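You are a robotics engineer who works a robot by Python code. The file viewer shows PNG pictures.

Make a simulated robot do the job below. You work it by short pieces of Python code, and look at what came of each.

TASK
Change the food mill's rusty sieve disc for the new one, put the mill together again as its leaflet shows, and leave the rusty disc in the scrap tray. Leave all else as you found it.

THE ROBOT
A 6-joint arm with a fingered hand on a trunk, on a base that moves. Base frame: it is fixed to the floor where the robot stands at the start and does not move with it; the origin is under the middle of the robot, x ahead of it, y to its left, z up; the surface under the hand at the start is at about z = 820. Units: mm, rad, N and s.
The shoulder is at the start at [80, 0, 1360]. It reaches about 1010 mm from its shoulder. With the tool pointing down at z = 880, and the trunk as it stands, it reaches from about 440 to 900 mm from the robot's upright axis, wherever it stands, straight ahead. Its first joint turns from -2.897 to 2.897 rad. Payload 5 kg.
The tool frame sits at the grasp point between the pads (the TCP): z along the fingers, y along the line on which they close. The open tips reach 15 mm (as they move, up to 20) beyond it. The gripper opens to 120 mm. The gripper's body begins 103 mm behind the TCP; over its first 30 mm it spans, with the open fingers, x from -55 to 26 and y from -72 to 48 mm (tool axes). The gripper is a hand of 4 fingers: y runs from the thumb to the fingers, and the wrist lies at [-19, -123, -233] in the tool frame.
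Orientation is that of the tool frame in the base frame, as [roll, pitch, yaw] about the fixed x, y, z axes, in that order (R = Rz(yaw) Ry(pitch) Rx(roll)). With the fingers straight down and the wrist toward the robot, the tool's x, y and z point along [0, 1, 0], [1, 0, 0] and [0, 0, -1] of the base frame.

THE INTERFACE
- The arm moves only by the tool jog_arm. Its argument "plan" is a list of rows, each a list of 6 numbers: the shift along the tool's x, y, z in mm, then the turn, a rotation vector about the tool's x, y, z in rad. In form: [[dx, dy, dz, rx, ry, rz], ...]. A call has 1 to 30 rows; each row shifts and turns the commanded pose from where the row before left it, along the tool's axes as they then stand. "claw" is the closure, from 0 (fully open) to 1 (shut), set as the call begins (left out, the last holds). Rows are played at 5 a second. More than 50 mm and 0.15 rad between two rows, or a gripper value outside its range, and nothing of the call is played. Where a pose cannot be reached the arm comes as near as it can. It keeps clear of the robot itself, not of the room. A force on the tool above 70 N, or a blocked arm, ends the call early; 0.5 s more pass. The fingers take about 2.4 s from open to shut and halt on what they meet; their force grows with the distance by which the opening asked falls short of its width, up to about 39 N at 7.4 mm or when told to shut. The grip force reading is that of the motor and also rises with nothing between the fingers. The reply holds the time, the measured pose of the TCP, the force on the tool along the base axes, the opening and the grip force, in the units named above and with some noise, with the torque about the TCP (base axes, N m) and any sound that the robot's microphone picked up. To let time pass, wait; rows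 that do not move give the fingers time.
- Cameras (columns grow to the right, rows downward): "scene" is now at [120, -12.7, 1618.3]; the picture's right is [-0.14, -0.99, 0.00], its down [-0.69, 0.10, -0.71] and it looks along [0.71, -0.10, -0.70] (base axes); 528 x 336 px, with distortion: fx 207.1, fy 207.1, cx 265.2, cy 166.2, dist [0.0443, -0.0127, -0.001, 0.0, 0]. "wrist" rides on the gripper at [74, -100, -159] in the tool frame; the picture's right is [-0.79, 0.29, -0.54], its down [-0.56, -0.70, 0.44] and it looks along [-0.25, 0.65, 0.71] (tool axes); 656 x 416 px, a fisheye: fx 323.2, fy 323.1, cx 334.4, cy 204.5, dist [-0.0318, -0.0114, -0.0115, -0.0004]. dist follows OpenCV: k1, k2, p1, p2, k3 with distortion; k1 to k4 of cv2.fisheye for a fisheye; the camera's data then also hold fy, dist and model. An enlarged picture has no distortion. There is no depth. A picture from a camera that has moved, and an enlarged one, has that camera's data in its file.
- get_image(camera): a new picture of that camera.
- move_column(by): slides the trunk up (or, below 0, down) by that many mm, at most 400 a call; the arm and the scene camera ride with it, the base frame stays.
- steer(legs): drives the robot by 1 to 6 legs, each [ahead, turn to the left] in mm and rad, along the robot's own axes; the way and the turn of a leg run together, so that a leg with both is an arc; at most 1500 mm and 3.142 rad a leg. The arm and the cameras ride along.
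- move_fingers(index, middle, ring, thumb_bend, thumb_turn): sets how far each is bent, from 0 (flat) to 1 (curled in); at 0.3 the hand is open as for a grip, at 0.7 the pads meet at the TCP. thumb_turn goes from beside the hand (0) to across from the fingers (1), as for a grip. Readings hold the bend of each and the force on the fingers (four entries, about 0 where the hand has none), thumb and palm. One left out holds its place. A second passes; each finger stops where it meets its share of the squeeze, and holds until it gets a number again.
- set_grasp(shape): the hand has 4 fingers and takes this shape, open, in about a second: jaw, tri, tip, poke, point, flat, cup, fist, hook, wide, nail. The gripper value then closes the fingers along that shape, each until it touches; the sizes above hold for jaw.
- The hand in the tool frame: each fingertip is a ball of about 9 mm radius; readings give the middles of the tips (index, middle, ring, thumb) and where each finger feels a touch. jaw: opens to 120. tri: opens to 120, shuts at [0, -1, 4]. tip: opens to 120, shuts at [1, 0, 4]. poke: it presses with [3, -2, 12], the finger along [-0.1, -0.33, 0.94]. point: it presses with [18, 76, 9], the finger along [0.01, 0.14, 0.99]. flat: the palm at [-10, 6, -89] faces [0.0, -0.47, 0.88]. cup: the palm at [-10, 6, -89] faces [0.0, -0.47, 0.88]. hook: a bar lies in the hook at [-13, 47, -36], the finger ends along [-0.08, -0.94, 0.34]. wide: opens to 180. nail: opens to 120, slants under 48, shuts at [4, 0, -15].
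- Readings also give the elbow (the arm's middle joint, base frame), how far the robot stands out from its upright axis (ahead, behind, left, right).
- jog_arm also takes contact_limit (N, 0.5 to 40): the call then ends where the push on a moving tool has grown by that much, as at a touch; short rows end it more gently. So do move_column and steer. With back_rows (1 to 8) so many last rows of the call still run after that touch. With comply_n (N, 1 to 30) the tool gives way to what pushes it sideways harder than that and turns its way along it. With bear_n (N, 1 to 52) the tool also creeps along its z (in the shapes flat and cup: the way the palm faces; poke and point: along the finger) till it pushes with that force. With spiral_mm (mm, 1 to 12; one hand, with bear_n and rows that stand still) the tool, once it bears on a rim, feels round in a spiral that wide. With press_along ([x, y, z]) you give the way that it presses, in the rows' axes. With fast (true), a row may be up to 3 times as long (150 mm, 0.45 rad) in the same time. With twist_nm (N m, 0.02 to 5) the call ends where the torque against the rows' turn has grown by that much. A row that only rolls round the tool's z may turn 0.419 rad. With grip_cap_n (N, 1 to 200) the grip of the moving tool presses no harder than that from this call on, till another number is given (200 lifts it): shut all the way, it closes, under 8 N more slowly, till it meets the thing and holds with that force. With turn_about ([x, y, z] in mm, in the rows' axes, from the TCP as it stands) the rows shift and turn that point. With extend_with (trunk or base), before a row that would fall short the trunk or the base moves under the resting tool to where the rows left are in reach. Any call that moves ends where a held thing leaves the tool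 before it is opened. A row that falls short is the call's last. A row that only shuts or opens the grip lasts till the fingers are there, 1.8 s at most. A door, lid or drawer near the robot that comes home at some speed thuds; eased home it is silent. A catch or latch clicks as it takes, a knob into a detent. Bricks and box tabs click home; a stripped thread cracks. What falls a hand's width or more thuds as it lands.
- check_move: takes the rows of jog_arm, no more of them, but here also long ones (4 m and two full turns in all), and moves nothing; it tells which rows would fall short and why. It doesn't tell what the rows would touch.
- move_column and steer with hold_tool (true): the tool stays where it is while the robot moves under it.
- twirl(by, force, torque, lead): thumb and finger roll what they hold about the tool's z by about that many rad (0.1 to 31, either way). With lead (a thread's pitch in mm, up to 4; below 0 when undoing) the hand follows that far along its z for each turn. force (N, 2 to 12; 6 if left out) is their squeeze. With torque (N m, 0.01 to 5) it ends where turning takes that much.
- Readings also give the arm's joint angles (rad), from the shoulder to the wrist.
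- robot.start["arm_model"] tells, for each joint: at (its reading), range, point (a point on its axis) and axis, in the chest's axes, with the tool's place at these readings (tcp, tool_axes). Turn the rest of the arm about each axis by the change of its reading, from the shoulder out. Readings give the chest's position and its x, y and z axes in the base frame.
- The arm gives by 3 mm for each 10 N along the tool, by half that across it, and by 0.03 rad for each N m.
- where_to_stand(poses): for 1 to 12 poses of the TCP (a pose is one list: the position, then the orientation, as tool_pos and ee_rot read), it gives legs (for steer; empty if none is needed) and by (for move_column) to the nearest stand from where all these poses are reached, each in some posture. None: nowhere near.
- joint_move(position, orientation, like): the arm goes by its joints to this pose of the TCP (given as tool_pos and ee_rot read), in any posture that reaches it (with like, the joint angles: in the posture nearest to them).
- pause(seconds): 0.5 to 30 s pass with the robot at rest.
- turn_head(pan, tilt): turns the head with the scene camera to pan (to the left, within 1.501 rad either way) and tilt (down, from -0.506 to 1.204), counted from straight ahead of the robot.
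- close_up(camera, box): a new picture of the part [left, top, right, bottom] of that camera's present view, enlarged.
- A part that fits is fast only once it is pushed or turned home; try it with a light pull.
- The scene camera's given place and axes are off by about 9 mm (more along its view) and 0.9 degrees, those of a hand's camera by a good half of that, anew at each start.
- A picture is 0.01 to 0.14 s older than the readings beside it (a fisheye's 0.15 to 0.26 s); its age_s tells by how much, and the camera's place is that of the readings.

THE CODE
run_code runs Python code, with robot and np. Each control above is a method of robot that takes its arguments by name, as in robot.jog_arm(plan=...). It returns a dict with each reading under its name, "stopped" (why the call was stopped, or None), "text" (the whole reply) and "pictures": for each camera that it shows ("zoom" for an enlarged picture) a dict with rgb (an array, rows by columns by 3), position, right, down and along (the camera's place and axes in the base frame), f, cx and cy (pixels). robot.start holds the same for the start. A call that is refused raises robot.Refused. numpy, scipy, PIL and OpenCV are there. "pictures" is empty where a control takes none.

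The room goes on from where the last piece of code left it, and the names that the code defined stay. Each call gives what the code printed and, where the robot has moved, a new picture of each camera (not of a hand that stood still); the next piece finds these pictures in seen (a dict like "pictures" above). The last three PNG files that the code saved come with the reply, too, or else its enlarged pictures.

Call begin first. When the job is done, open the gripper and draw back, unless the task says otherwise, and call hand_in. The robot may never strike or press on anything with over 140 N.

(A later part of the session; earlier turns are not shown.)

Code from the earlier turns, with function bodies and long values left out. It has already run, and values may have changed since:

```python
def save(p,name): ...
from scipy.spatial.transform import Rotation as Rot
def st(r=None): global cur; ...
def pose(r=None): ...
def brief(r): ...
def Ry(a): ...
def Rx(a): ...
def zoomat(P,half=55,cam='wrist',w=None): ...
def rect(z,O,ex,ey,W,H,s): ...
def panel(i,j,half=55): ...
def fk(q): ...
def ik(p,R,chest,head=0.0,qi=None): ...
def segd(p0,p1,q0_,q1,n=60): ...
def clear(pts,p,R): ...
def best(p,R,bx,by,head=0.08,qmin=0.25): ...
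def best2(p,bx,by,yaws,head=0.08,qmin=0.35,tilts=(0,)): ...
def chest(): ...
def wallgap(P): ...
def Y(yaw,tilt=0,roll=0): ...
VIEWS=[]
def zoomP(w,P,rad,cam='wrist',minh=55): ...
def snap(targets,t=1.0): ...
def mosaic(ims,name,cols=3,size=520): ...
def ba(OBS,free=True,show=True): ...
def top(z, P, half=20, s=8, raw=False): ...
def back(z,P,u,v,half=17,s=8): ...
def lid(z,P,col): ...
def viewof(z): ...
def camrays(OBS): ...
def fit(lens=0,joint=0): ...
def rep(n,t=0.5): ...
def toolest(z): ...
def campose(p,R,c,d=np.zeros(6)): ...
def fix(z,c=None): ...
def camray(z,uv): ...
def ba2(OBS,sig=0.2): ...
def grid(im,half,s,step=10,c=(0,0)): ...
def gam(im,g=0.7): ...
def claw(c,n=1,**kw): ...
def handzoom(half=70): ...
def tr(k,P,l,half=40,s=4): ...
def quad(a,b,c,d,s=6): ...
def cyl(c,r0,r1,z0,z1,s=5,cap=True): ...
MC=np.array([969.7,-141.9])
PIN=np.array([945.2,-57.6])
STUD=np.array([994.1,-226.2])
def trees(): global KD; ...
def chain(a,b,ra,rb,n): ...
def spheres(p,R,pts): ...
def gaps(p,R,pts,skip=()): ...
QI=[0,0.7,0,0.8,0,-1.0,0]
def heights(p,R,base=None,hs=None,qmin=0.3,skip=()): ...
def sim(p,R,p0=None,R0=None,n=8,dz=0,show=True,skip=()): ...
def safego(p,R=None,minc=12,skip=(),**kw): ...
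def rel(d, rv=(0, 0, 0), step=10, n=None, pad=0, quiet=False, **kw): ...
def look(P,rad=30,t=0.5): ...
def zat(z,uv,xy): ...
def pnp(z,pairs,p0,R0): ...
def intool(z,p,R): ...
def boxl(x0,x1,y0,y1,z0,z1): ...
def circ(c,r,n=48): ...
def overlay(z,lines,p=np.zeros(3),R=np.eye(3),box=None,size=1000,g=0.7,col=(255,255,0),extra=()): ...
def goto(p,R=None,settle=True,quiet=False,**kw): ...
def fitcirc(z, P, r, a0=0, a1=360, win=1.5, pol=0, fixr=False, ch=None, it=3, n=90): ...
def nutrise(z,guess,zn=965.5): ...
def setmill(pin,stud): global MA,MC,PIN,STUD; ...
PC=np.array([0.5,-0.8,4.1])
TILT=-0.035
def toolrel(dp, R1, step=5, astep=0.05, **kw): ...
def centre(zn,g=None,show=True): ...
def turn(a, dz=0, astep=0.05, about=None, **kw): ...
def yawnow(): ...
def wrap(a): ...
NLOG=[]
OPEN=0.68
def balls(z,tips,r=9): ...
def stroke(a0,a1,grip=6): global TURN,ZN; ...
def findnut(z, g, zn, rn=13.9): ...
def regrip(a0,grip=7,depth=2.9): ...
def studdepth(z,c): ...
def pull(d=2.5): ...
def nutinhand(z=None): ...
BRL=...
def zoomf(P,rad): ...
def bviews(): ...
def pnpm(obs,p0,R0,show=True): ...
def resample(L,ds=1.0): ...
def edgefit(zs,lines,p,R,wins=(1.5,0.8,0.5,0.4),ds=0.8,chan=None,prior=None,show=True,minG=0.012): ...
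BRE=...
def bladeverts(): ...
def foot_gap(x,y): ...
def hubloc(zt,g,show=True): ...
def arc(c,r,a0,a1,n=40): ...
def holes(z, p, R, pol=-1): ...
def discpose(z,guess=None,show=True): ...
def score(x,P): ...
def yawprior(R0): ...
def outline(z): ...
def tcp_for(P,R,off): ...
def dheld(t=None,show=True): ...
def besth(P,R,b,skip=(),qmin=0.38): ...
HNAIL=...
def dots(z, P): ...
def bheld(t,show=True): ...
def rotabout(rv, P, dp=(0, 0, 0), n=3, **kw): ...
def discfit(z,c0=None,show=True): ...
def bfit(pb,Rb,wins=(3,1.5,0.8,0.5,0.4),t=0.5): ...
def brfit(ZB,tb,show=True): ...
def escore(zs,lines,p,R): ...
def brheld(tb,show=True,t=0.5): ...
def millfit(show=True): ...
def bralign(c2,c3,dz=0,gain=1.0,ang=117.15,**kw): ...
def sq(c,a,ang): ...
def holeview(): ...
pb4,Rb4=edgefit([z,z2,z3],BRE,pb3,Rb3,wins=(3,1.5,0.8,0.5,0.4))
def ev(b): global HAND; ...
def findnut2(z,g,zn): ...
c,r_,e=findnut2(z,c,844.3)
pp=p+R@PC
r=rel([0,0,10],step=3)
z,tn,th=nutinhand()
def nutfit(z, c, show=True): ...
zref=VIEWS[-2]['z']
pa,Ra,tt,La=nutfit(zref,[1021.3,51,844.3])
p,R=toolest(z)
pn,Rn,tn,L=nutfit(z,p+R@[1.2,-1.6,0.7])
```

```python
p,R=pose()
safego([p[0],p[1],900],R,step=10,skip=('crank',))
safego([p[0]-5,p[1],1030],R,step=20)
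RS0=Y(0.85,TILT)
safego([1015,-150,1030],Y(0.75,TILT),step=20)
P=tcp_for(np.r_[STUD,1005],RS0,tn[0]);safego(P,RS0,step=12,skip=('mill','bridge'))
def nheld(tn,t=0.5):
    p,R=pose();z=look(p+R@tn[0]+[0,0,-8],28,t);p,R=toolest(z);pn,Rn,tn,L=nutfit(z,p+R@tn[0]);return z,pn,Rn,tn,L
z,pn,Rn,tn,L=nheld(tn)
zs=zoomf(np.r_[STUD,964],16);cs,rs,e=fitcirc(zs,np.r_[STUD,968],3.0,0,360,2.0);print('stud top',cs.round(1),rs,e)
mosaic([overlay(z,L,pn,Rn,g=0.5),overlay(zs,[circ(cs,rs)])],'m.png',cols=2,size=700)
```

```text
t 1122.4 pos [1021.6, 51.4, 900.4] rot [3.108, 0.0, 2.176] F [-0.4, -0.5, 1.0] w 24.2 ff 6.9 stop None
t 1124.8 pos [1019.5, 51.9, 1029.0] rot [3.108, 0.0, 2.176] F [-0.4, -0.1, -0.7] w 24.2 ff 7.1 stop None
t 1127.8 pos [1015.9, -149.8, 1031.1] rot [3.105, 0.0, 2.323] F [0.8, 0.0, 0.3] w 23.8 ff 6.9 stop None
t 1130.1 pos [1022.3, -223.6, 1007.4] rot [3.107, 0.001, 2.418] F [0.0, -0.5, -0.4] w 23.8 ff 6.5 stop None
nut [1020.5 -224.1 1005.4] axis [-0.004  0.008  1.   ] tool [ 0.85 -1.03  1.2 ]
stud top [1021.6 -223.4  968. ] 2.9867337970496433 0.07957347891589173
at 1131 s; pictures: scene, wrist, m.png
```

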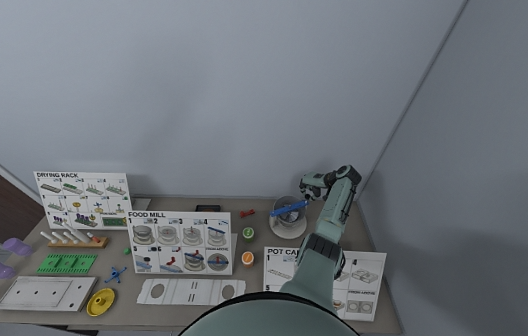

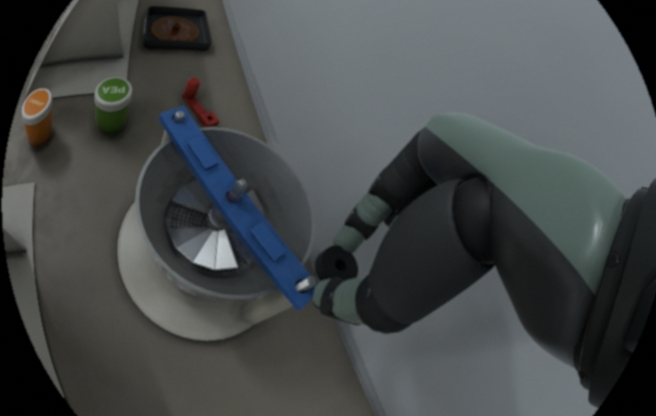

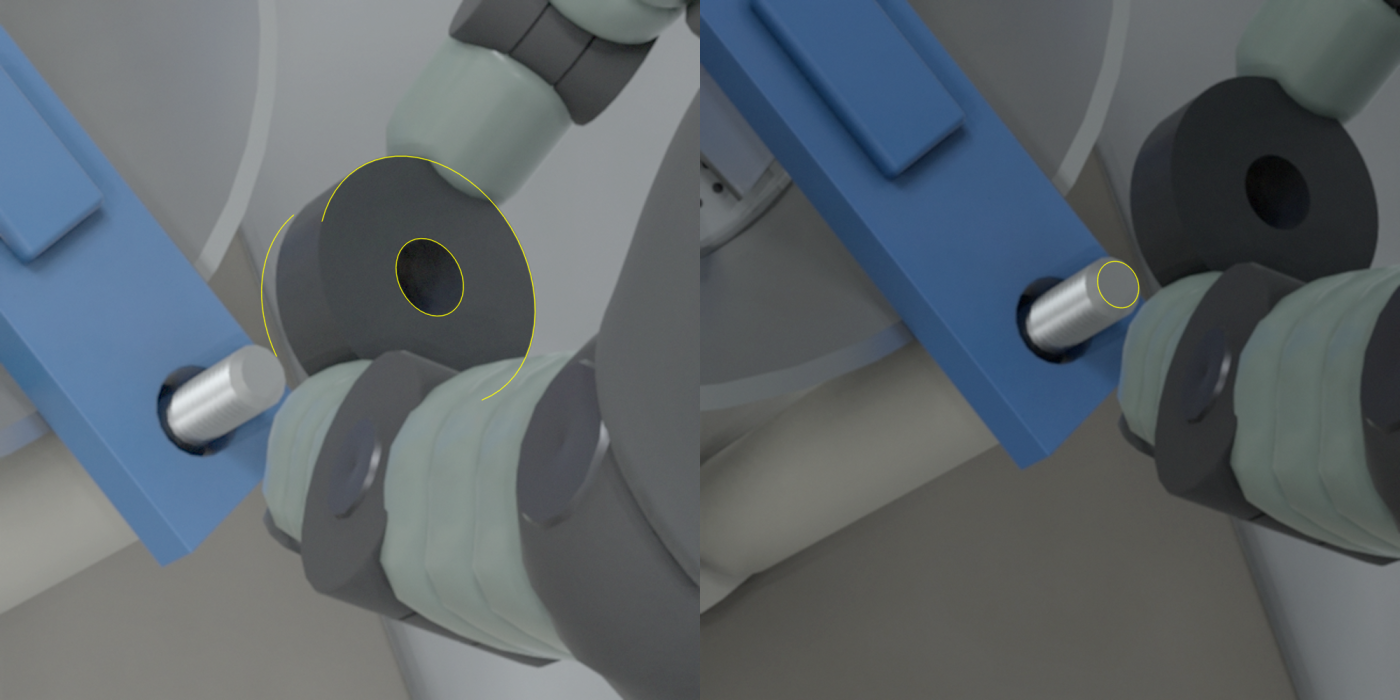

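```python
Z3=[zs,zoomf(np.r_[MC,958],25),zoomf(np.r_[PIN,955],22)]
pb5,Rb5=edgefit(Z3,BRE,pb4,Rb4,wins=(3,1.5,0.8,0.5,0.4));hs=pb5+Rb5@[-88,0,0];print(hs, 'stud by bridge',hs+ (np.r_[1022.064,-222.882,968]-(pb4+Rb4@[-88,0,0])))
d=cs[:2]-pn[:2]
r=rel([d[0],d[1],-20],step=5,contact_limit=2)
z,pn,Rn,tn,L=nheld(tn)
Z3=[zoomf(np.r_[STUD,958],25),zoomf(np.r_[MC,958],25),zoomf(np.r_[PIN,955],22)]
pb5,Rb5=edgefit(Z3,BRE,pb4,Rb4,wins=(3,1.5,0.8,0.5,0.4));hs=pb5+Rb5@[-88,0,0];sb=hs+ (np.r_[1022.064,-222.882,968]-(pb4+Rb4@[-88,0,0]));print(hs, 'stud by bridge',sb)
mosaic([overlay(z,L,pn,Rn,g=0.5,extra=[circ(sb,3),circ(sb-[0,0,14],4)]),overlay(Z3[0],BRL,pb5,Rb5)],'m.png',cols=2,size=700)
```

```text
edge pos [ 982.1 -144.4  951.9] rpy [ -1.2  -0.  116.4] n 671 med 0.039
[1021.212 -223.25   951.873] stud by bridge [1022.403 -222.794  966.961]
t 1132.0 pos [1023.0, -222.8, 986.9] rot [3.107, -0.001, 2.419] F [0.1, 0.2, -0.2] w 23.8 ff 7.2 stop None
nut [1021.3 -223.2  985.2] axis [-0.003  0.004  1.   ] tool [ 1.16 -0.91  1.45]
edge pos [ 982.1 -144.2  952.5] rpy [ -1.2  -0.1 116.5] n 607 med 0.057
[1021.283 -222.933  952.354] stud by bridge [1022.474 -222.477  967.441]
at 1133 s; pictures: scene, wrist, m.png
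```

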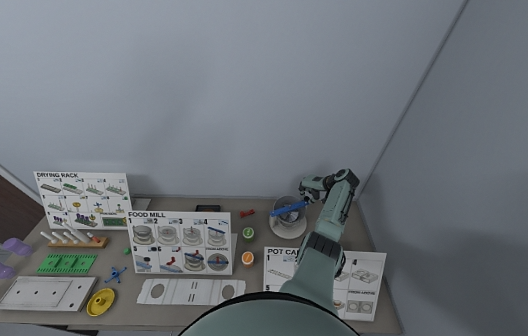

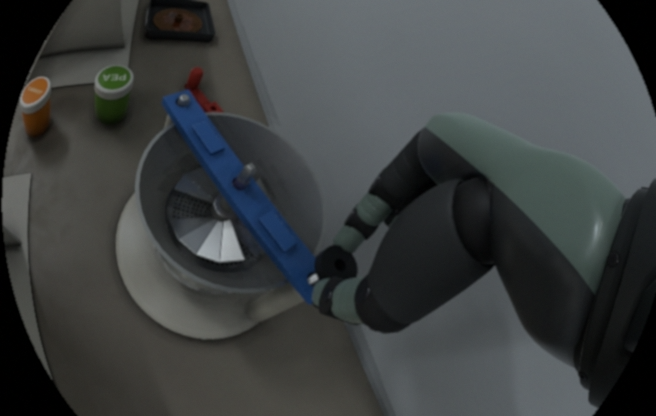

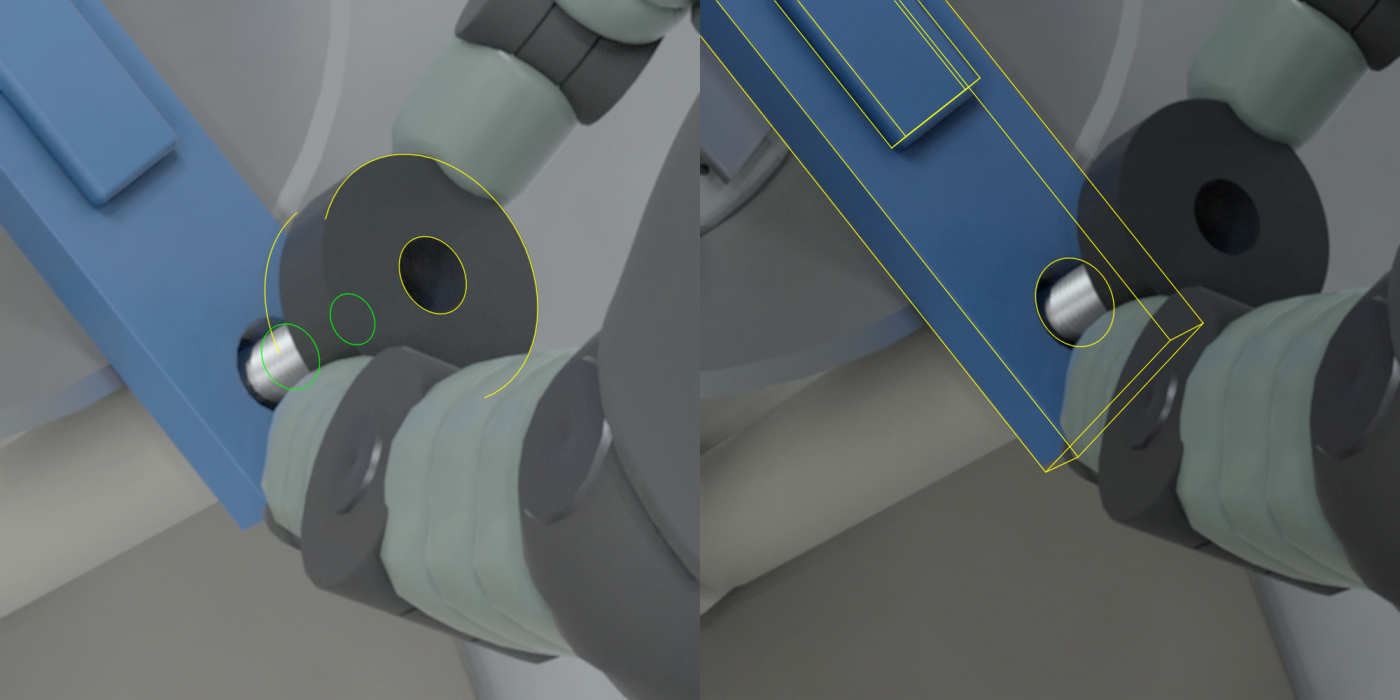

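```python
r=rel([0.7,0.4,0],n=1,pad=1,quiet=True)
r=rel([0,0,-17],step=1.0,contact_limit=1.8)
z,pn,Rn,tn,L=nheld(tn);print(cur['mean force'],cur['finger forces'],cur.get('touch'))
mosaic([overlay(z,L,pn,Rn,g=0.5),gam(z['rgb'],0.5)],'m.png',cols=2,size=700)
```

```text
t 1136.8 pos [1022.6, -221.4, 972.7] rot [3.107, 0.001, 2.418] F [-1.2, -0.5, -2.0] w 23.9 ff 7.1 stop stopped in row 16: the force on the tool changed by as much as was asked; the commanded pose now lies on the row's line, as far along as the tool got
nut [1021.6 -222.4  970. ] axis [-0.004  0.01   1.   ] tool [ 0.98 -0.91  2.06]
[-1.11, -0.04, -1.53] [5.7, 0.0, 0.0, 0.0, 6.4, 0.0] [[2.1, 12.5, 5.1], None, None, [0.4, -15.5, 3.1]]
at 1137 s; pictures: scene, wrist, m.png
```

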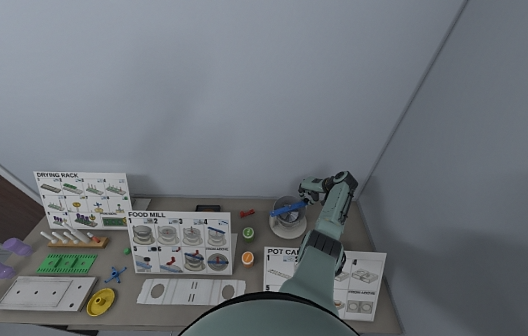

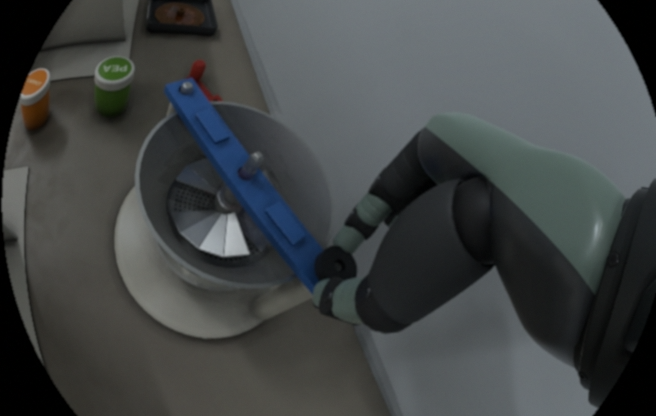

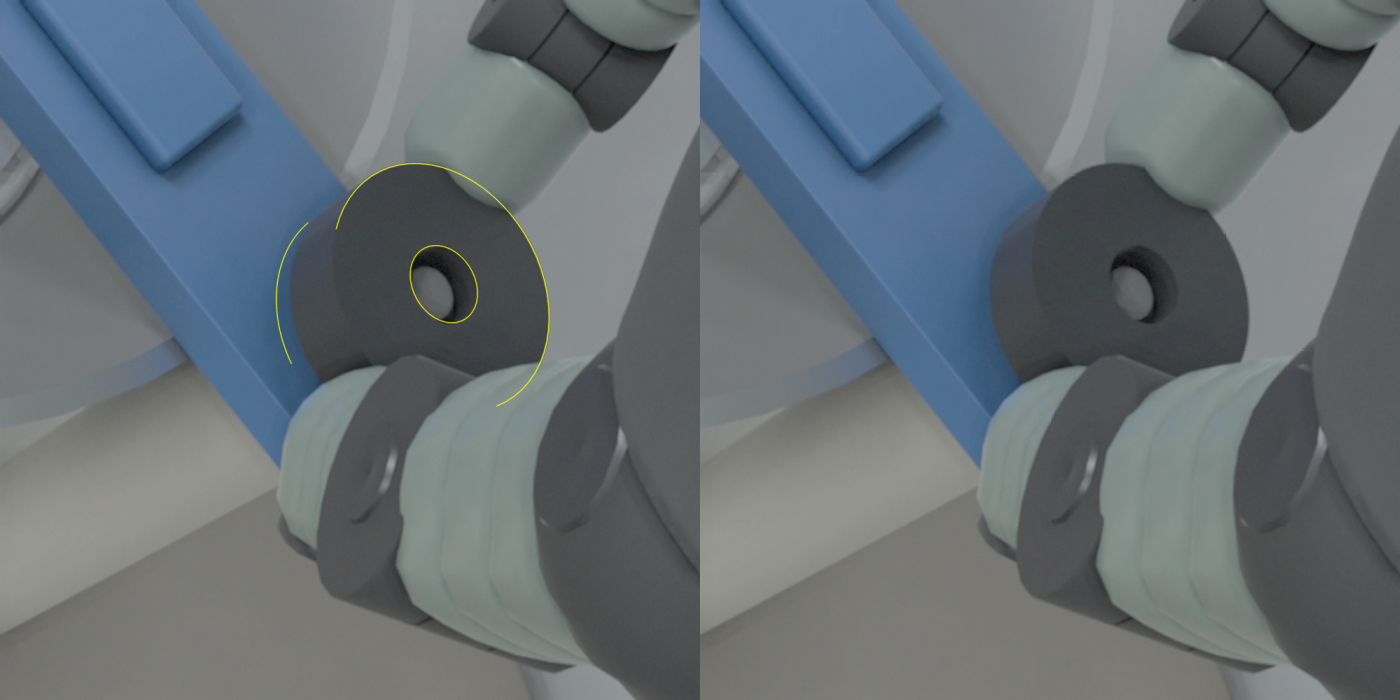

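```python
d0=studdepth(z,pn+[0,0,0]);print('depth',d0)
z1,c,pp,r_,e=centre(971.0);print(studdepth(z1,c))
for k in range(3):
    r=turn(-1.35/3,-0.09,astep=0.05);brief(r);print(r['moment'],r['finger forces'],r.get('touch'))
    if np.linalg.norm(r['force'])>5: break
z2,c,pp,r_,e=centre(970.7);print(studdepth(z2,c))
mosaic([gam(z1['rgb'],0.5),gam(z2['rgb'],0.5)],'m.png',cols=2,size=700)
```

```text
depth (np.float64(2.8751602912209506), np.float64(0.022028708918984785))
nut [1020.6 -222.7  971. ] r 13.78 e 0.06 pinch [1022.1 -222.6  967.9] F [-1.21, -0.21, -1.81]
(np.float64(2.6827281656648214), np.float64(0.023167020300780994))
t 1140.0 pos [1022.6, -221.9, 973.0] rot [3.108, -0.005, 1.969] F [-2.0, -2.1, -0.8] w 21.7 ff 7.2 stop None
[0.01, -0.01, -0.01] [4.5, 0.0, 0.0, 0.0, 7.0, 0.0] [[1.3, 11.5, 5.2], None, None, [0.3, -14.6, 3.8]]
t 1142.2 pos [1022.4, -221.9, 973.2] rot [3.106, -0.001, 1.518] F [-2.0, -2.7, -0.3] w 20.8 ff 6.8 stop None
[-0.02, 0.03, 0.0] [4.7, 0.0, 0.1, 0.0, 6.8, 0.0] [[1.0, 12.1, 5.5], None, None, [0.7, -15.3, 4.0]]
t 1144.4 pos [1022.3, -222.9, 972.3] rot [3.107, -0.001, 1.07] F [-3.7, -2.8, 0.2] w 20.9 ff 6.2 stop None
[-0.01, 0.0, 0.03] [5.0, 0.0, 0.1, 0.0, 6.6, 0.1] [[0.7, 12.1, 5.1], None, None, [-0.1, -14.7, 3.8]]
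nut [1020.4 -221.5  970.7] r 13.74 e 0.08 pinch [1021.7 -222.   967.9] F [-2.91, -2.4, -0.77]
(np.float64(2.403825192298332), np.float64(0.019646266318393835))
at 1145 s; pictures: scene, wrist, m.png
```

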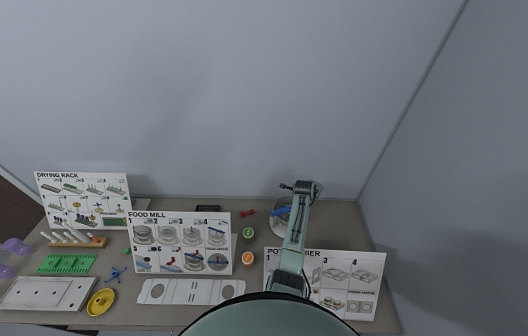

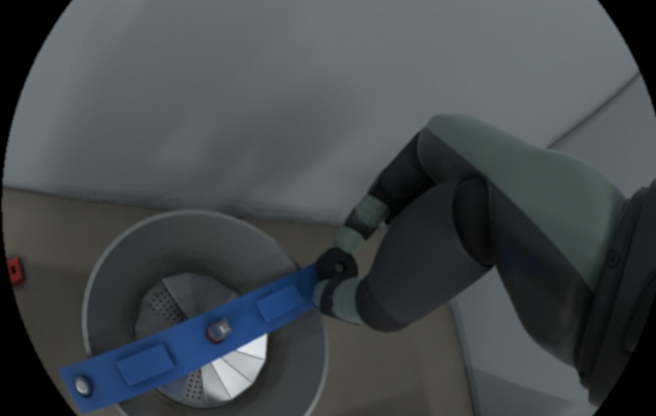

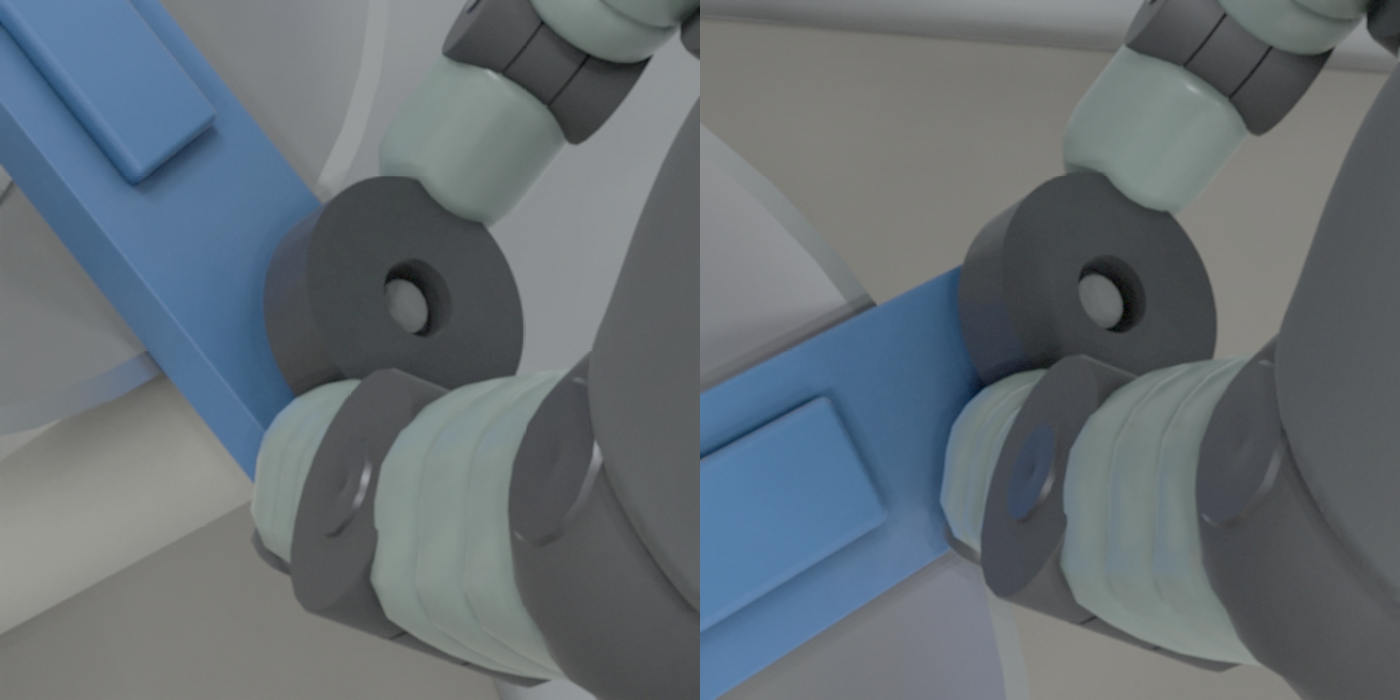

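```python
ZN=970.45;TT=1.35
def tstroke(a0=0.9,a1=-0.5,grip=7,zmin=966.2):
    global ZN,TT
    z,c,pp,r_,r=regrip(a0,grip,depth=min(4.5,ZN-zmin));w0=r['width'];F0=r.get('mean force')
    dep,ed=studdepth(z,c) if ZN>967 else (np.nan,np.nan)
    a=a1-a0;dz=a/2/np.pi*1.25;Fm=0;M=[]
    for k in range(3):
        r=turn(a/3,dz/3,astep=0.07);Fm=max(Fm,np.linalg.norm(r['force']));M.append(r['moment'][2])
        if r['stopped'] or np.linalg.norm(r['force'])>5.5 or abs(r['width']-w0)>5: brief(r);raise RuntimeError('stroke')
    print('TT %.1f ZN %.2f meas %.2f (%.2f) nut %s w %.1f %.1f F0 %s Fmax %.1f Mz %s'%(TT,ZN,968+dep,ed,c[:2].round(1),w0,r['width'],F0,Fm,M),r['finger forces'][0],r['finger forces'][4])
    ZN+=dz;TT-=a;NLOG.append(z)
for k in range(3): tstroke()
mosaic([gam(a['rgb'],0.5) for a in NLOG[-3:]],'m.png',cols=3,size=500)
```

```text
TT 1.4 ZN 970.45 meas 970.54 (0.02) nut [1021.7 -223.7] w 21.2 21.2 F0 [0.42, 0.63, 0.18] Fmax 3.3 Mz [0.0, 0.03, 0.07] 6.3 8.7
TT 2.8 ZN 970.17 meas 970.26 (0.03) nut [1022.2 -222.6] w 23.9 24.6 F0 [-0.23, -0.23, 0.07] Fmax 4.0 Mz [0.03, 0.04, 0.04] 5.1 7.7
TT 4.2 ZN 969.89 meas 969.92 (0.02) nut [1021.5 -223.3] w 23.4 22.1 F0 [-0.05, -0.23, 0.13] Fmax 2.8 Mz [0.04, 0.05, 0.04] 5.7 7.3
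at 1193 s; pictures: scene, wrist, m.png
```

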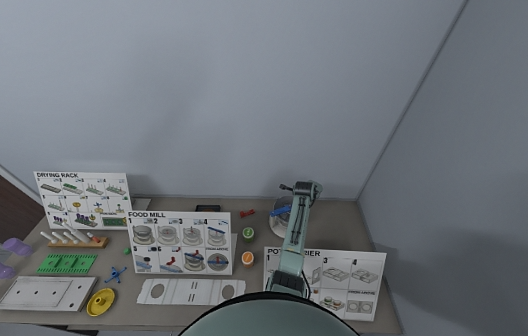

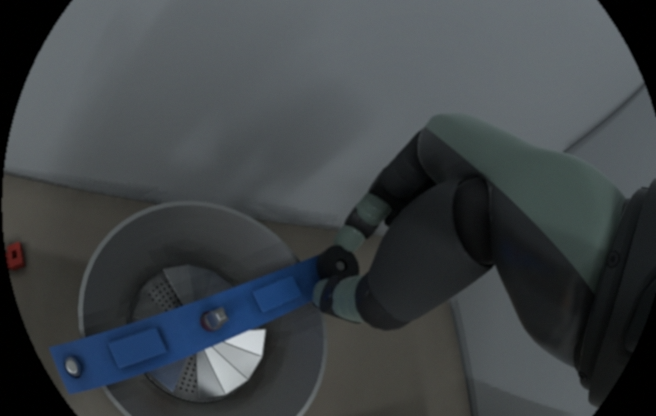

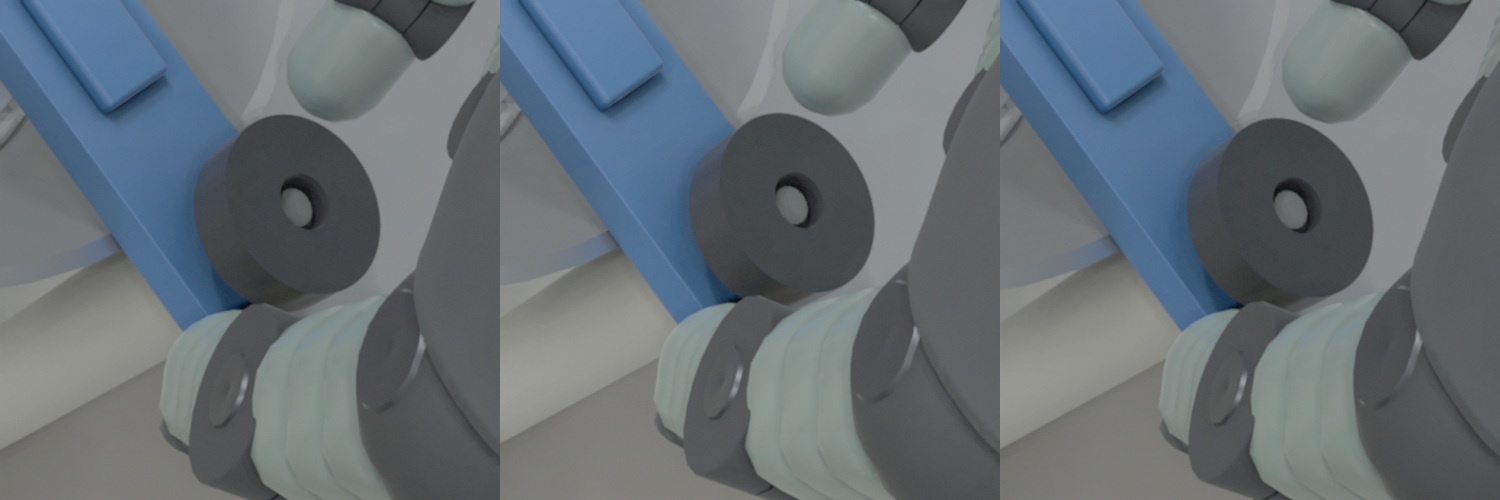

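```python
for k in range(5): tstroke()
mosaic([gam(a['rgb'],0.5) for a in NLOG[-3:]],'m.png',cols=3,size=500)
```

```text
TT 5.6 ZN 969.61 meas 969.63 (0.02) nut [1021.3 -223. ] w 21.9 21.1 F0 [0.29, 0.41, 0.18] Fmax 1.6 Mz [0.06, 0.06, 0.03] 6.8 6.3
TT 7.0 ZN 969.34 meas 969.43 (0.02) nut [1021.8 -223.4] w 21.0 21.0 F0 [0.78, 1.11, 0.24] Fmax 3.6 Mz [-0.02, 0.04, 0.02] 6.5 6.9
TT 8.4 ZN 969.06 meas 969.13 (0.02) nut [1021.3 -222.6] w 25.5 23.8 F0 [-0.11, -0.2, 0.22] Fmax 3.1 Mz [0.02, 0.03, 0.01] 4.4 6.3
TT 9.8 ZN 968.78 meas 968.81 (0.02) nut [1021.2 -223.7] w 22.5 21.9 F0 [0.4, 0.2, 0.06] Fmax 2.9 Mz [0.03, 0.06, 0.01] 6.5 6.0
TT 11.2 ZN 968.50 meas 968.63 (0.02) nut [1021.4 -223.3] w 21.6 20.9 F0 [0.65, 0.33, -0.02] Fmax 4.3 Mz [0.01, 0.06, 0.05] 6.9 8.1
at 1271 s; pictures: scene, wrist, m.png
```

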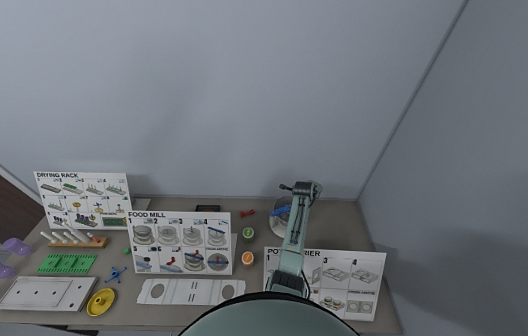

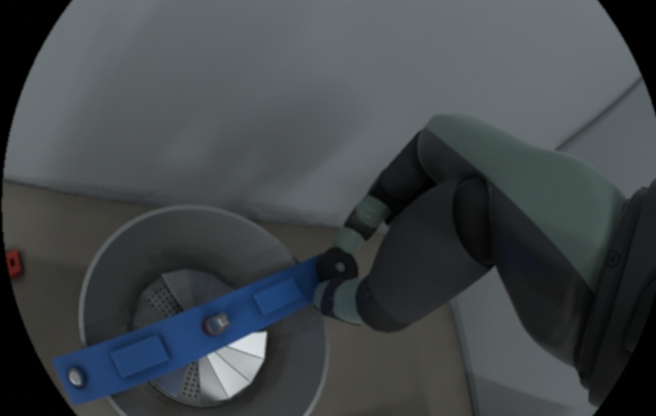

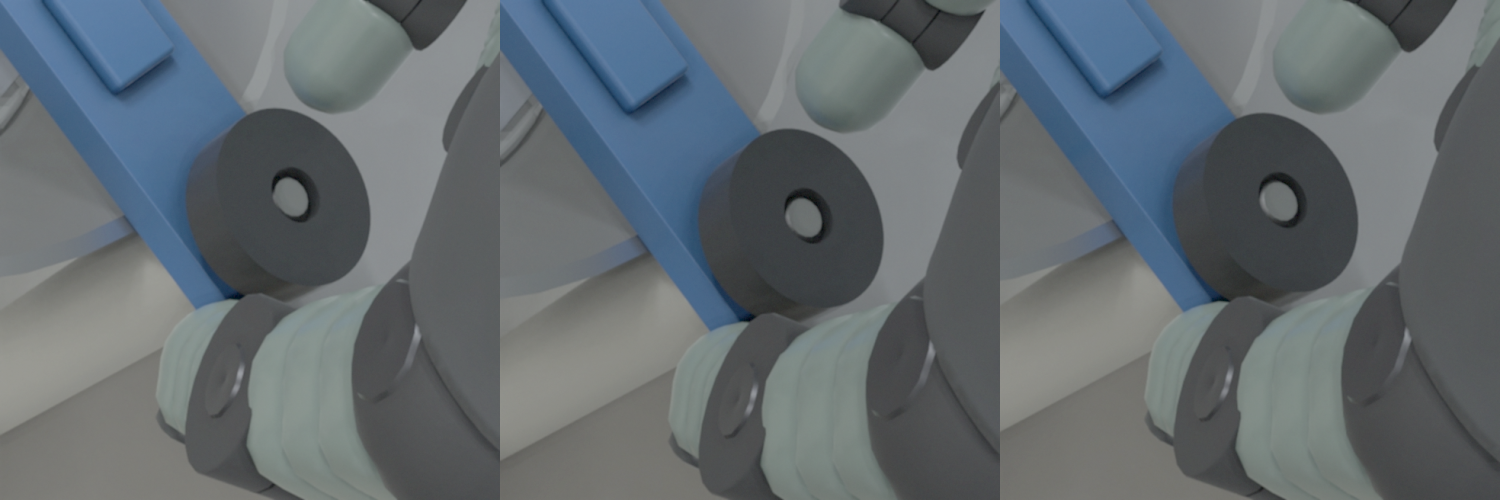

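```python
r=claw(OPEN,3)
for k in range(3): r=turn((0.9-yawnow())/(3-k),0,astep=0.12)
r=rel([0,0,25],step=6)
r=st(robot.set_grasp(shape='nail'));HAND=HNAIL;r=claw(0.67,3,grip_cap_n=8);print(r['width'],r['fingertips'])
PCN=np.array([2.8,-0.6,-15.4]);TILTN=-0.01
z=look([1021.5,-223.2,964],26);c,r_,e=findnut2(z,[1021.5,-223.2],968.3);p,R=toolest(z);pp=p+R@PCN;print(pp)
Rw=Y(0.9,TILTN);d=np.r_[c[:2],979]-(p+Rw@PCN)
r=toolrel(d,Rw,step=6)
z=look([1021.5,-223.2,964],26);c,r_,e=findnut2(z,c,968.3);p,R=toolest(z);pp=p+R@PCN;print(pp,studdepth(z,c))
```

```text
t 1278.0 pos [1024.1, -221.3, 994.4] rot [3.097, 0.001, 2.467] F [-0.3, -0.6, 0.0] w 37.0 ff 0.1 stop None
39.4 [[3.2, 28.7, -15.5], [-12.5, -5.8, -55.6], [-33.2, -8.5, -64.8], [2.9, -30.2, -15.2]]
nut [1021.4 -222.8  968.3] r 14.02 e 0.03 hole [1021.4 -222.8  968.3] 4.33 0.04
[1021.506 -220.622 1009.575]
nut [1021.6 -222.8  968.3] r 13.83 e 0.02 hole [1021.7 -222.8  968.3] 4.35 0.04
[1021.084 -222.639  979.433] (np.float64(0.28619694991873357), np.float64(0.021454502707532352))
at 1284 s; pictures: scene, wrist, 1672_zoom.png, 1676_zoom.png
```

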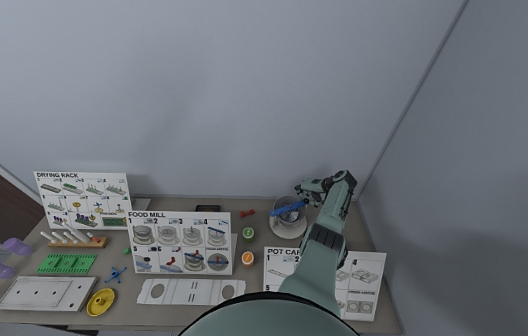

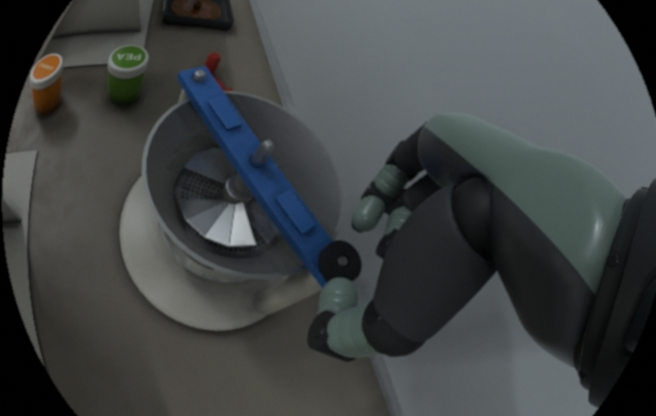

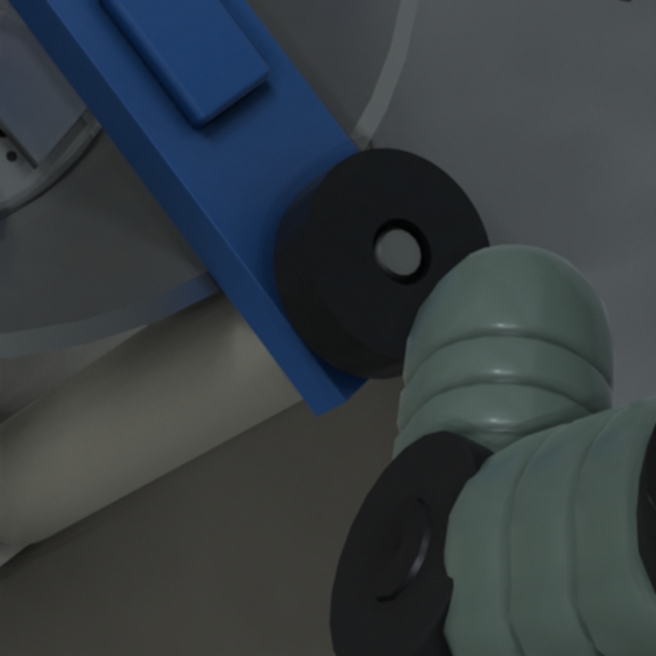

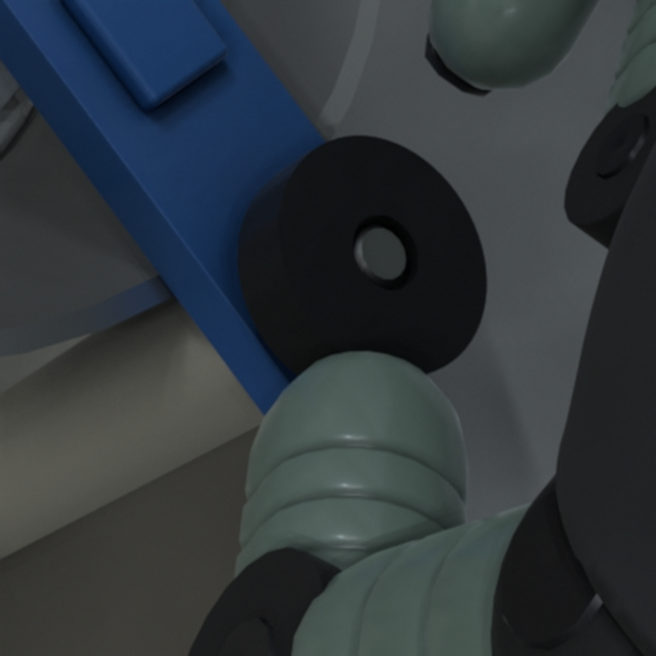

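```python
OPN=0.67
def ncentre(zb):
    for k in range(3):
        p,R=pose();g=(p+R@PCN)[:2];z=look([g[0],g[1],ZN-4],26);o=fix(z)['position'];a=np.degrees(np.arctan2(g[1]-o[1],g[0]-o[0]))
        c,r_,e=findnut(z,g,ZN);p,R=toolest(z);pp=p+R@PCN
        if e>0.12 or abs(r_-13.88)>0.35 or np.linalg.norm(c[:2]-pp[:2])>4: save(z,'a.png');raise RuntimeError('nut fit %s %s %s %s'%(c,pp,r_,e))
        d=np.r_[c[:2]-pp[:2],zb-pp[2]]
        if np.linalg.norm(d[:2])<0.5 and abs(d[2])<0.9 or k==2: break
        d[2]=d[2]*0.7 if abs(d[2])>0.5 else 0
        Rw=Y(wrap(yawnow()),TILTN);rv=Rot.from_matrix(Rw@pose()[1].T).as_rotvec()
        rel(d*[.9,.9,1],rv*(0.7 if np.linalg.norm(rv)>0.008 else 0),n=1,pad=1,quiet=True)
    return z,c,pp
def nstroke(a0=0.9,a1=-0.3,grip=8,zb=966.0,tw=0.12,astep=0.06):
    global ZN,TT
    claw(OPN,3);a=wrap(a0-yawnow())
    if abs(a)>0.03:
        for k in range(3):
            r=turn(a/3,0,astep=0.12,about=PCN)
            if np.linalg.norm(r['force'])>3.5 or max(r['finger forces'])>1.5: brief(r);raise RuntimeError('touch on the way back')
    z,c,pp=ncentre(zb);dep,ed=studdepth(z,c);NLOG.append(z)
    r=claw(1.0,6,grip_cap_n=grip);w0=r['width'];F0=r.get('mean force');tc=r.get('touch');M0=r['moment'][2]
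    y0=yawnow();a=a1-a0;Fm=0;M=[];stop=None
    for k in range(3):
        r=turn(a/3,a/3/2/np.pi*1.25,astep=astep,about=PCN,twist_nm=tw);Fm=max(Fm,np.linalg.norm(r['force']));M.append(r['moment'][2])
        if r['stopped']: stop=r['stopped'];break
        if np.linalg.norm(r['force'])>5.5 or abs(r['width']-w0)>5: brief(r);stop='force/width';break
    a=wrap(yawnow()-y0)
    print('TT %.1f ZN %.2f meas %.2f (%.2f) nut %s pz %.1f w %.1f %.1f F0 %s Fmax %.1f Mz %s %s turned %.2f'%(TT,ZN,968+dep,ed,c[:2].round(1),pp[2],w0,r['width'],F0,Fm,M0,M,a),r['finger forces'][0],r['finger forces'][4],tc and (tc[0],tc[3]),stop)
    ZN+=a/2/np.pi*1.25;TT-=a
    return stop
ZN=968.29
for yw in (0.9,0.3,-0.3): print(gaps(tcp_for(np.r_[STUD,965],Y(yw,TILTN),PCN),Y(yw,TILTN),ik(tcp_for(np.r_[STUD,965],Y(yw,TILTN),PCN),Y(yw,TILTN),*chest(),qi=QI)[2],skip=('mill','bridge')))
r=rel([0.5,-0.1,-13],step=3,contact_limit=2.5)
s=nstroke()
z=look(np.r_[STUD,960],32)
```

```text
{'hand': (36, 'wall'), 'wrist': (106, 'wall'), 'fore': (122, 'pc'), 'up': (163, 'pc')}
{'hand': (46, 'wall'), 'wrist': (141, 'wall'), 'fore': (69, 'pc'), 'up': (140, 'pc')}
{'hand': (46, 'shaft'), 'wrist': (131, 'shaft'), 'fore': (58, 'pc'), 'up': (147, 'pc')}
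t 1285.4 pos [1023.0, -224.7, 951.8] rot [3.131, -0.001, 2.468] F [-0.9, 0.5, 0.4] w 40.4 ff 0.0 stop None
TT 12.6 ZN 968.29 meas 968.38 (0.02) nut [1022.1 -223.1] pz 966.2 w 21.9 21.0 F0 [0.21, -0.09, 0.25] Fmax 2.8 Mz 0.05 [0.03, 0.0, -0.01] turned -1.20 10.3 7.6 ([3.0, 13.4, -14.6], [3.6, -13.8, -16.9]) None
at 1297 s; pictures: scene, wrist, 1686_zoom.png, 1690_zoom.png, 1697_zoom.png
```

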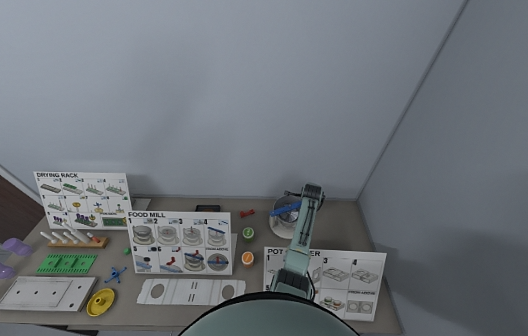

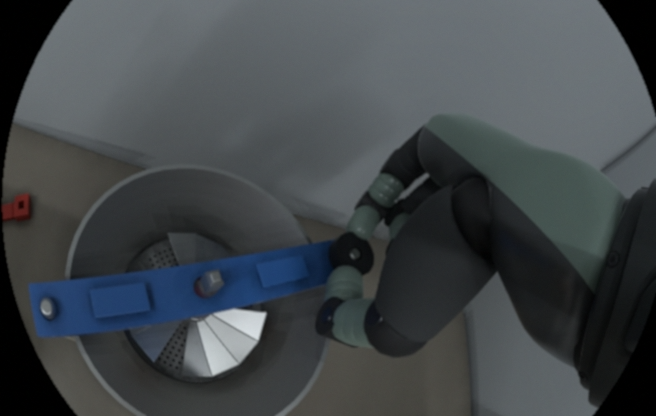

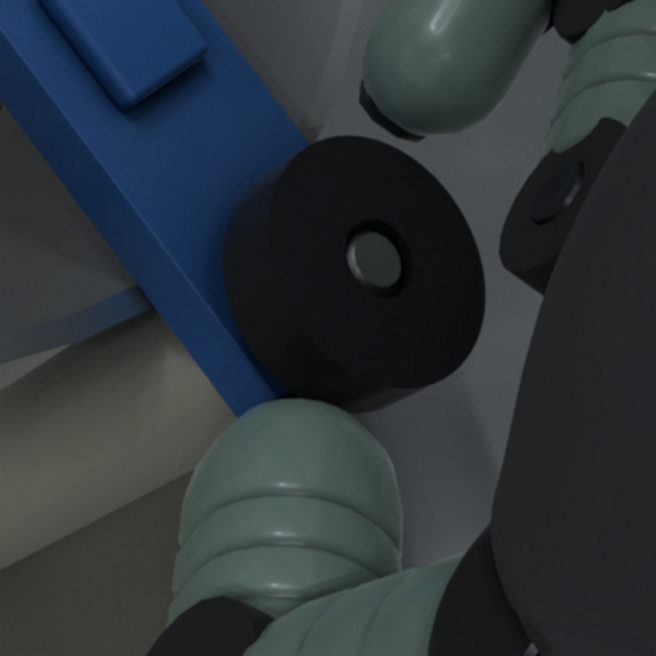

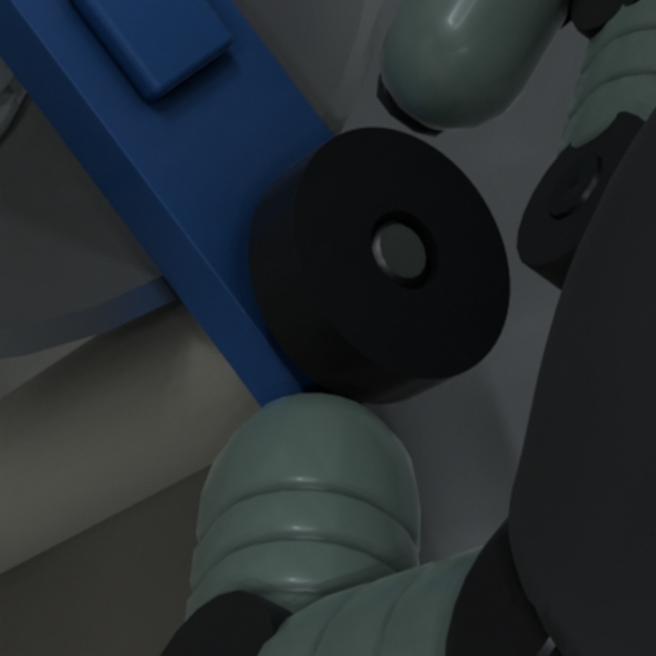

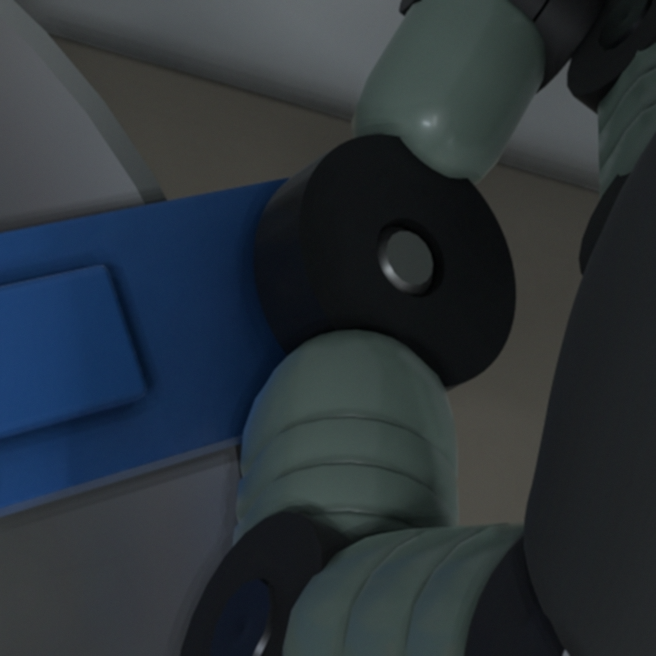

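```python
for k in range(5):
    s=nstroke(a1=-0.42,zb=max(964.6,ZN-2.6))
    if s: break
mosaic([gam(a['rgb'],0.5) for a in NLOG[-3:]],'m.png',cols=3,size=500)
```

```text
TT 13.7 ZN 968.05 meas 968.07 (0.02) nut [1021.9 -223.6] pz 965.6 w 21.7 21.9 F0 [0.53, 0.12, -0.04] Fmax 3.4 Mz -0.02 [0.02, 0.02, 0.04] turned -1.32 7.7 8.7 ([3.7, 13.6, -15.6], [3.3, -14.2, -17.2]) None
TT 15.1 ZN 967.79 meas 967.79 (0.02) nut [1022.  -222.9] pz 965.1 w 21.9 22.4 F0 [0.34, 0.97, 0.19] Fmax 2.8 Mz 0.01 [0.06, 0.01, 0.04] turned -1.32 4.7 3.9 ([3.5, 14.2, -13.7], [2.0, -15.0, -16.2]) None
TT 16.4 ZN 967.53 meas 967.62 (0.02) nut [1021.4 -222.5] pz 965.3 w 21.8 22.4 F0 [0.26, 0.48, 0.25] Fmax 1.2 Mz 0.0 [0.02, 0.05, 0.04] turned -1.32 6.0 7.4 ([3.5, 13.3, -13.8], [2.9, -15.3, -15.4]) None
TT 17.7 ZN 967.26 meas 967.27 (0.02) nut [1021.8 -223.4] pz 964.2 w 21.4 21.3 F0 [0.22, 0.45, 0.45] Fmax 2.7 Mz -0.01 [0.06, 0.06, 0.02] turned -1.31 9.1 7.0 ([3.4, 13.3, -13.4], [3.2, -14.2, -17.1]) None
TT 19.0 ZN 967.00 meas 967.07 (0.02) nut [1022.3 -223.1] pz 964.3 w 22.1 21.9 F0 [-0.06, 0.19, 0.11] Fmax 4.8 Mz 0.03 [0.04, 0.01, -0.01] turned -1.32 9.8 4.6 ([2.6, 13.5, -15.6], [1.3, -14.9, -17.2]) None
at 1378 s; pictures: scene, wrist, m.png
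```

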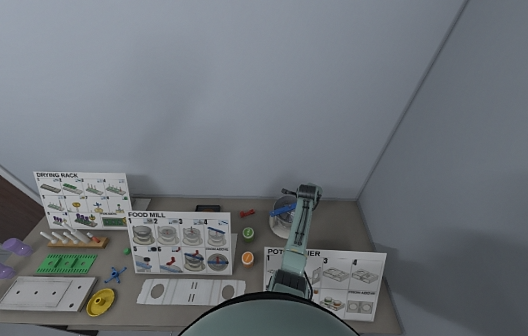

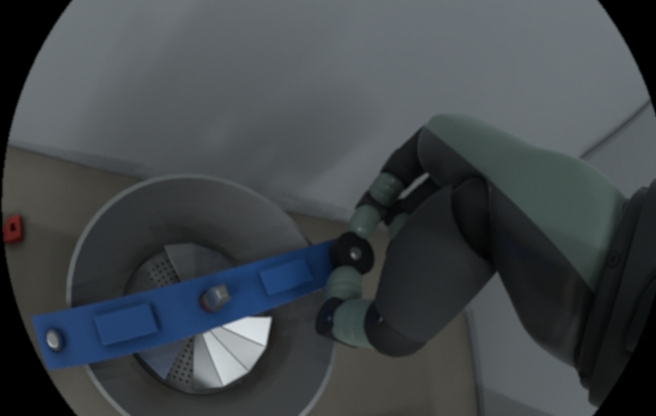

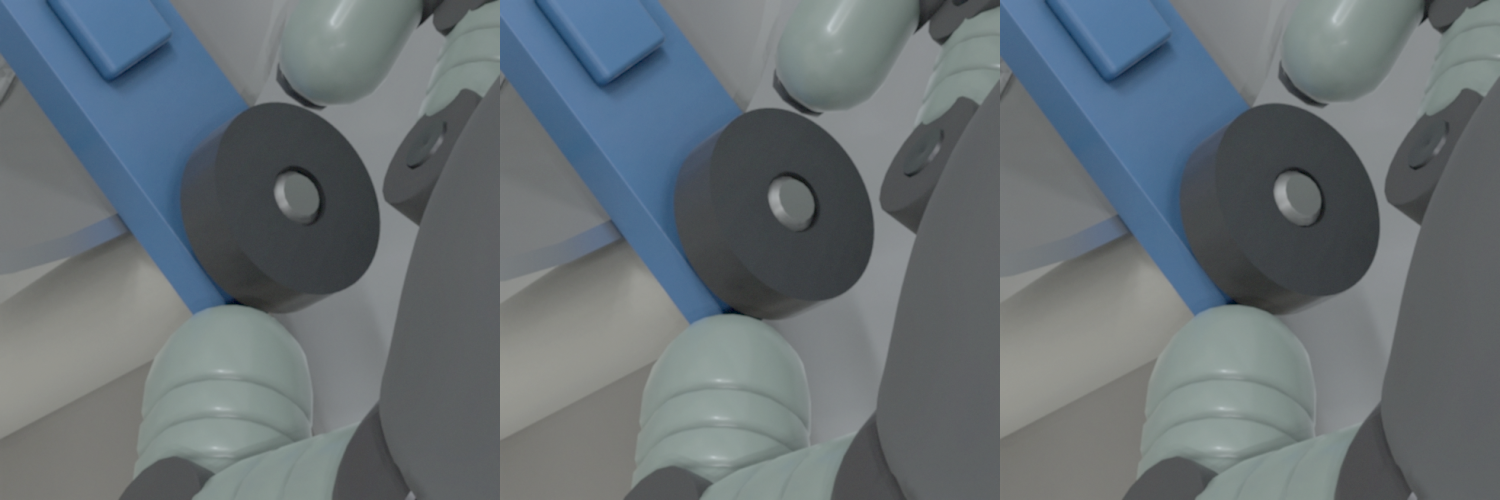

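```python
for k in range(3):
    s=nstroke(a1=-0.42,zb=964.5,astep=0.05)
    if s: break
mosaic([gam(a['rgb'],0.5) for a in NLOG[-3:]],'m.png',cols=3,size=500)
```

```text
TT 20.3 ZN 966.74 meas 966.87 (0.04) nut [1022.4 -223.8] pz 964.1 w 22.0 21.8 F0 [0.11, -0.33, 0.1] Fmax 4.7 Mz 0.05 [0.03, 0.06, 0.06] turned -1.32 7.2 9.3 ([3.1, 12.7, -15.0], [5.2, -14.9, -16.2]) None
TT 21.7 ZN 966.48 meas 966.55 (0.03) nut [1021.3 -222.9] pz 965.2 w 21.5 21.3 F0 [0.65, 0.8, 0.26] Fmax 3.7 Mz -0.05 [0.06, -0.01, 0.06] turned -1.31 8.5 7.4 ([4.9, 14.1, -14.4], [2.3, -14.1, -17.1]) None
TT 23.0 ZN 966.22 meas 966.30 (0.02) nut [1021.1 -223.1] pz 963.9 w 22.6 22.4 F0 [-0.27, 0.18, 0.4] Fmax 2.5 Mz 0.04 [0.02, 0.02, 0.0] turned -1.32 4.4 4.3 ([1.7, 13.7, -14.9], [2.1, -14.8, -17.6]) None
at 1429 s; pictures: scene, wrist, m.png
```

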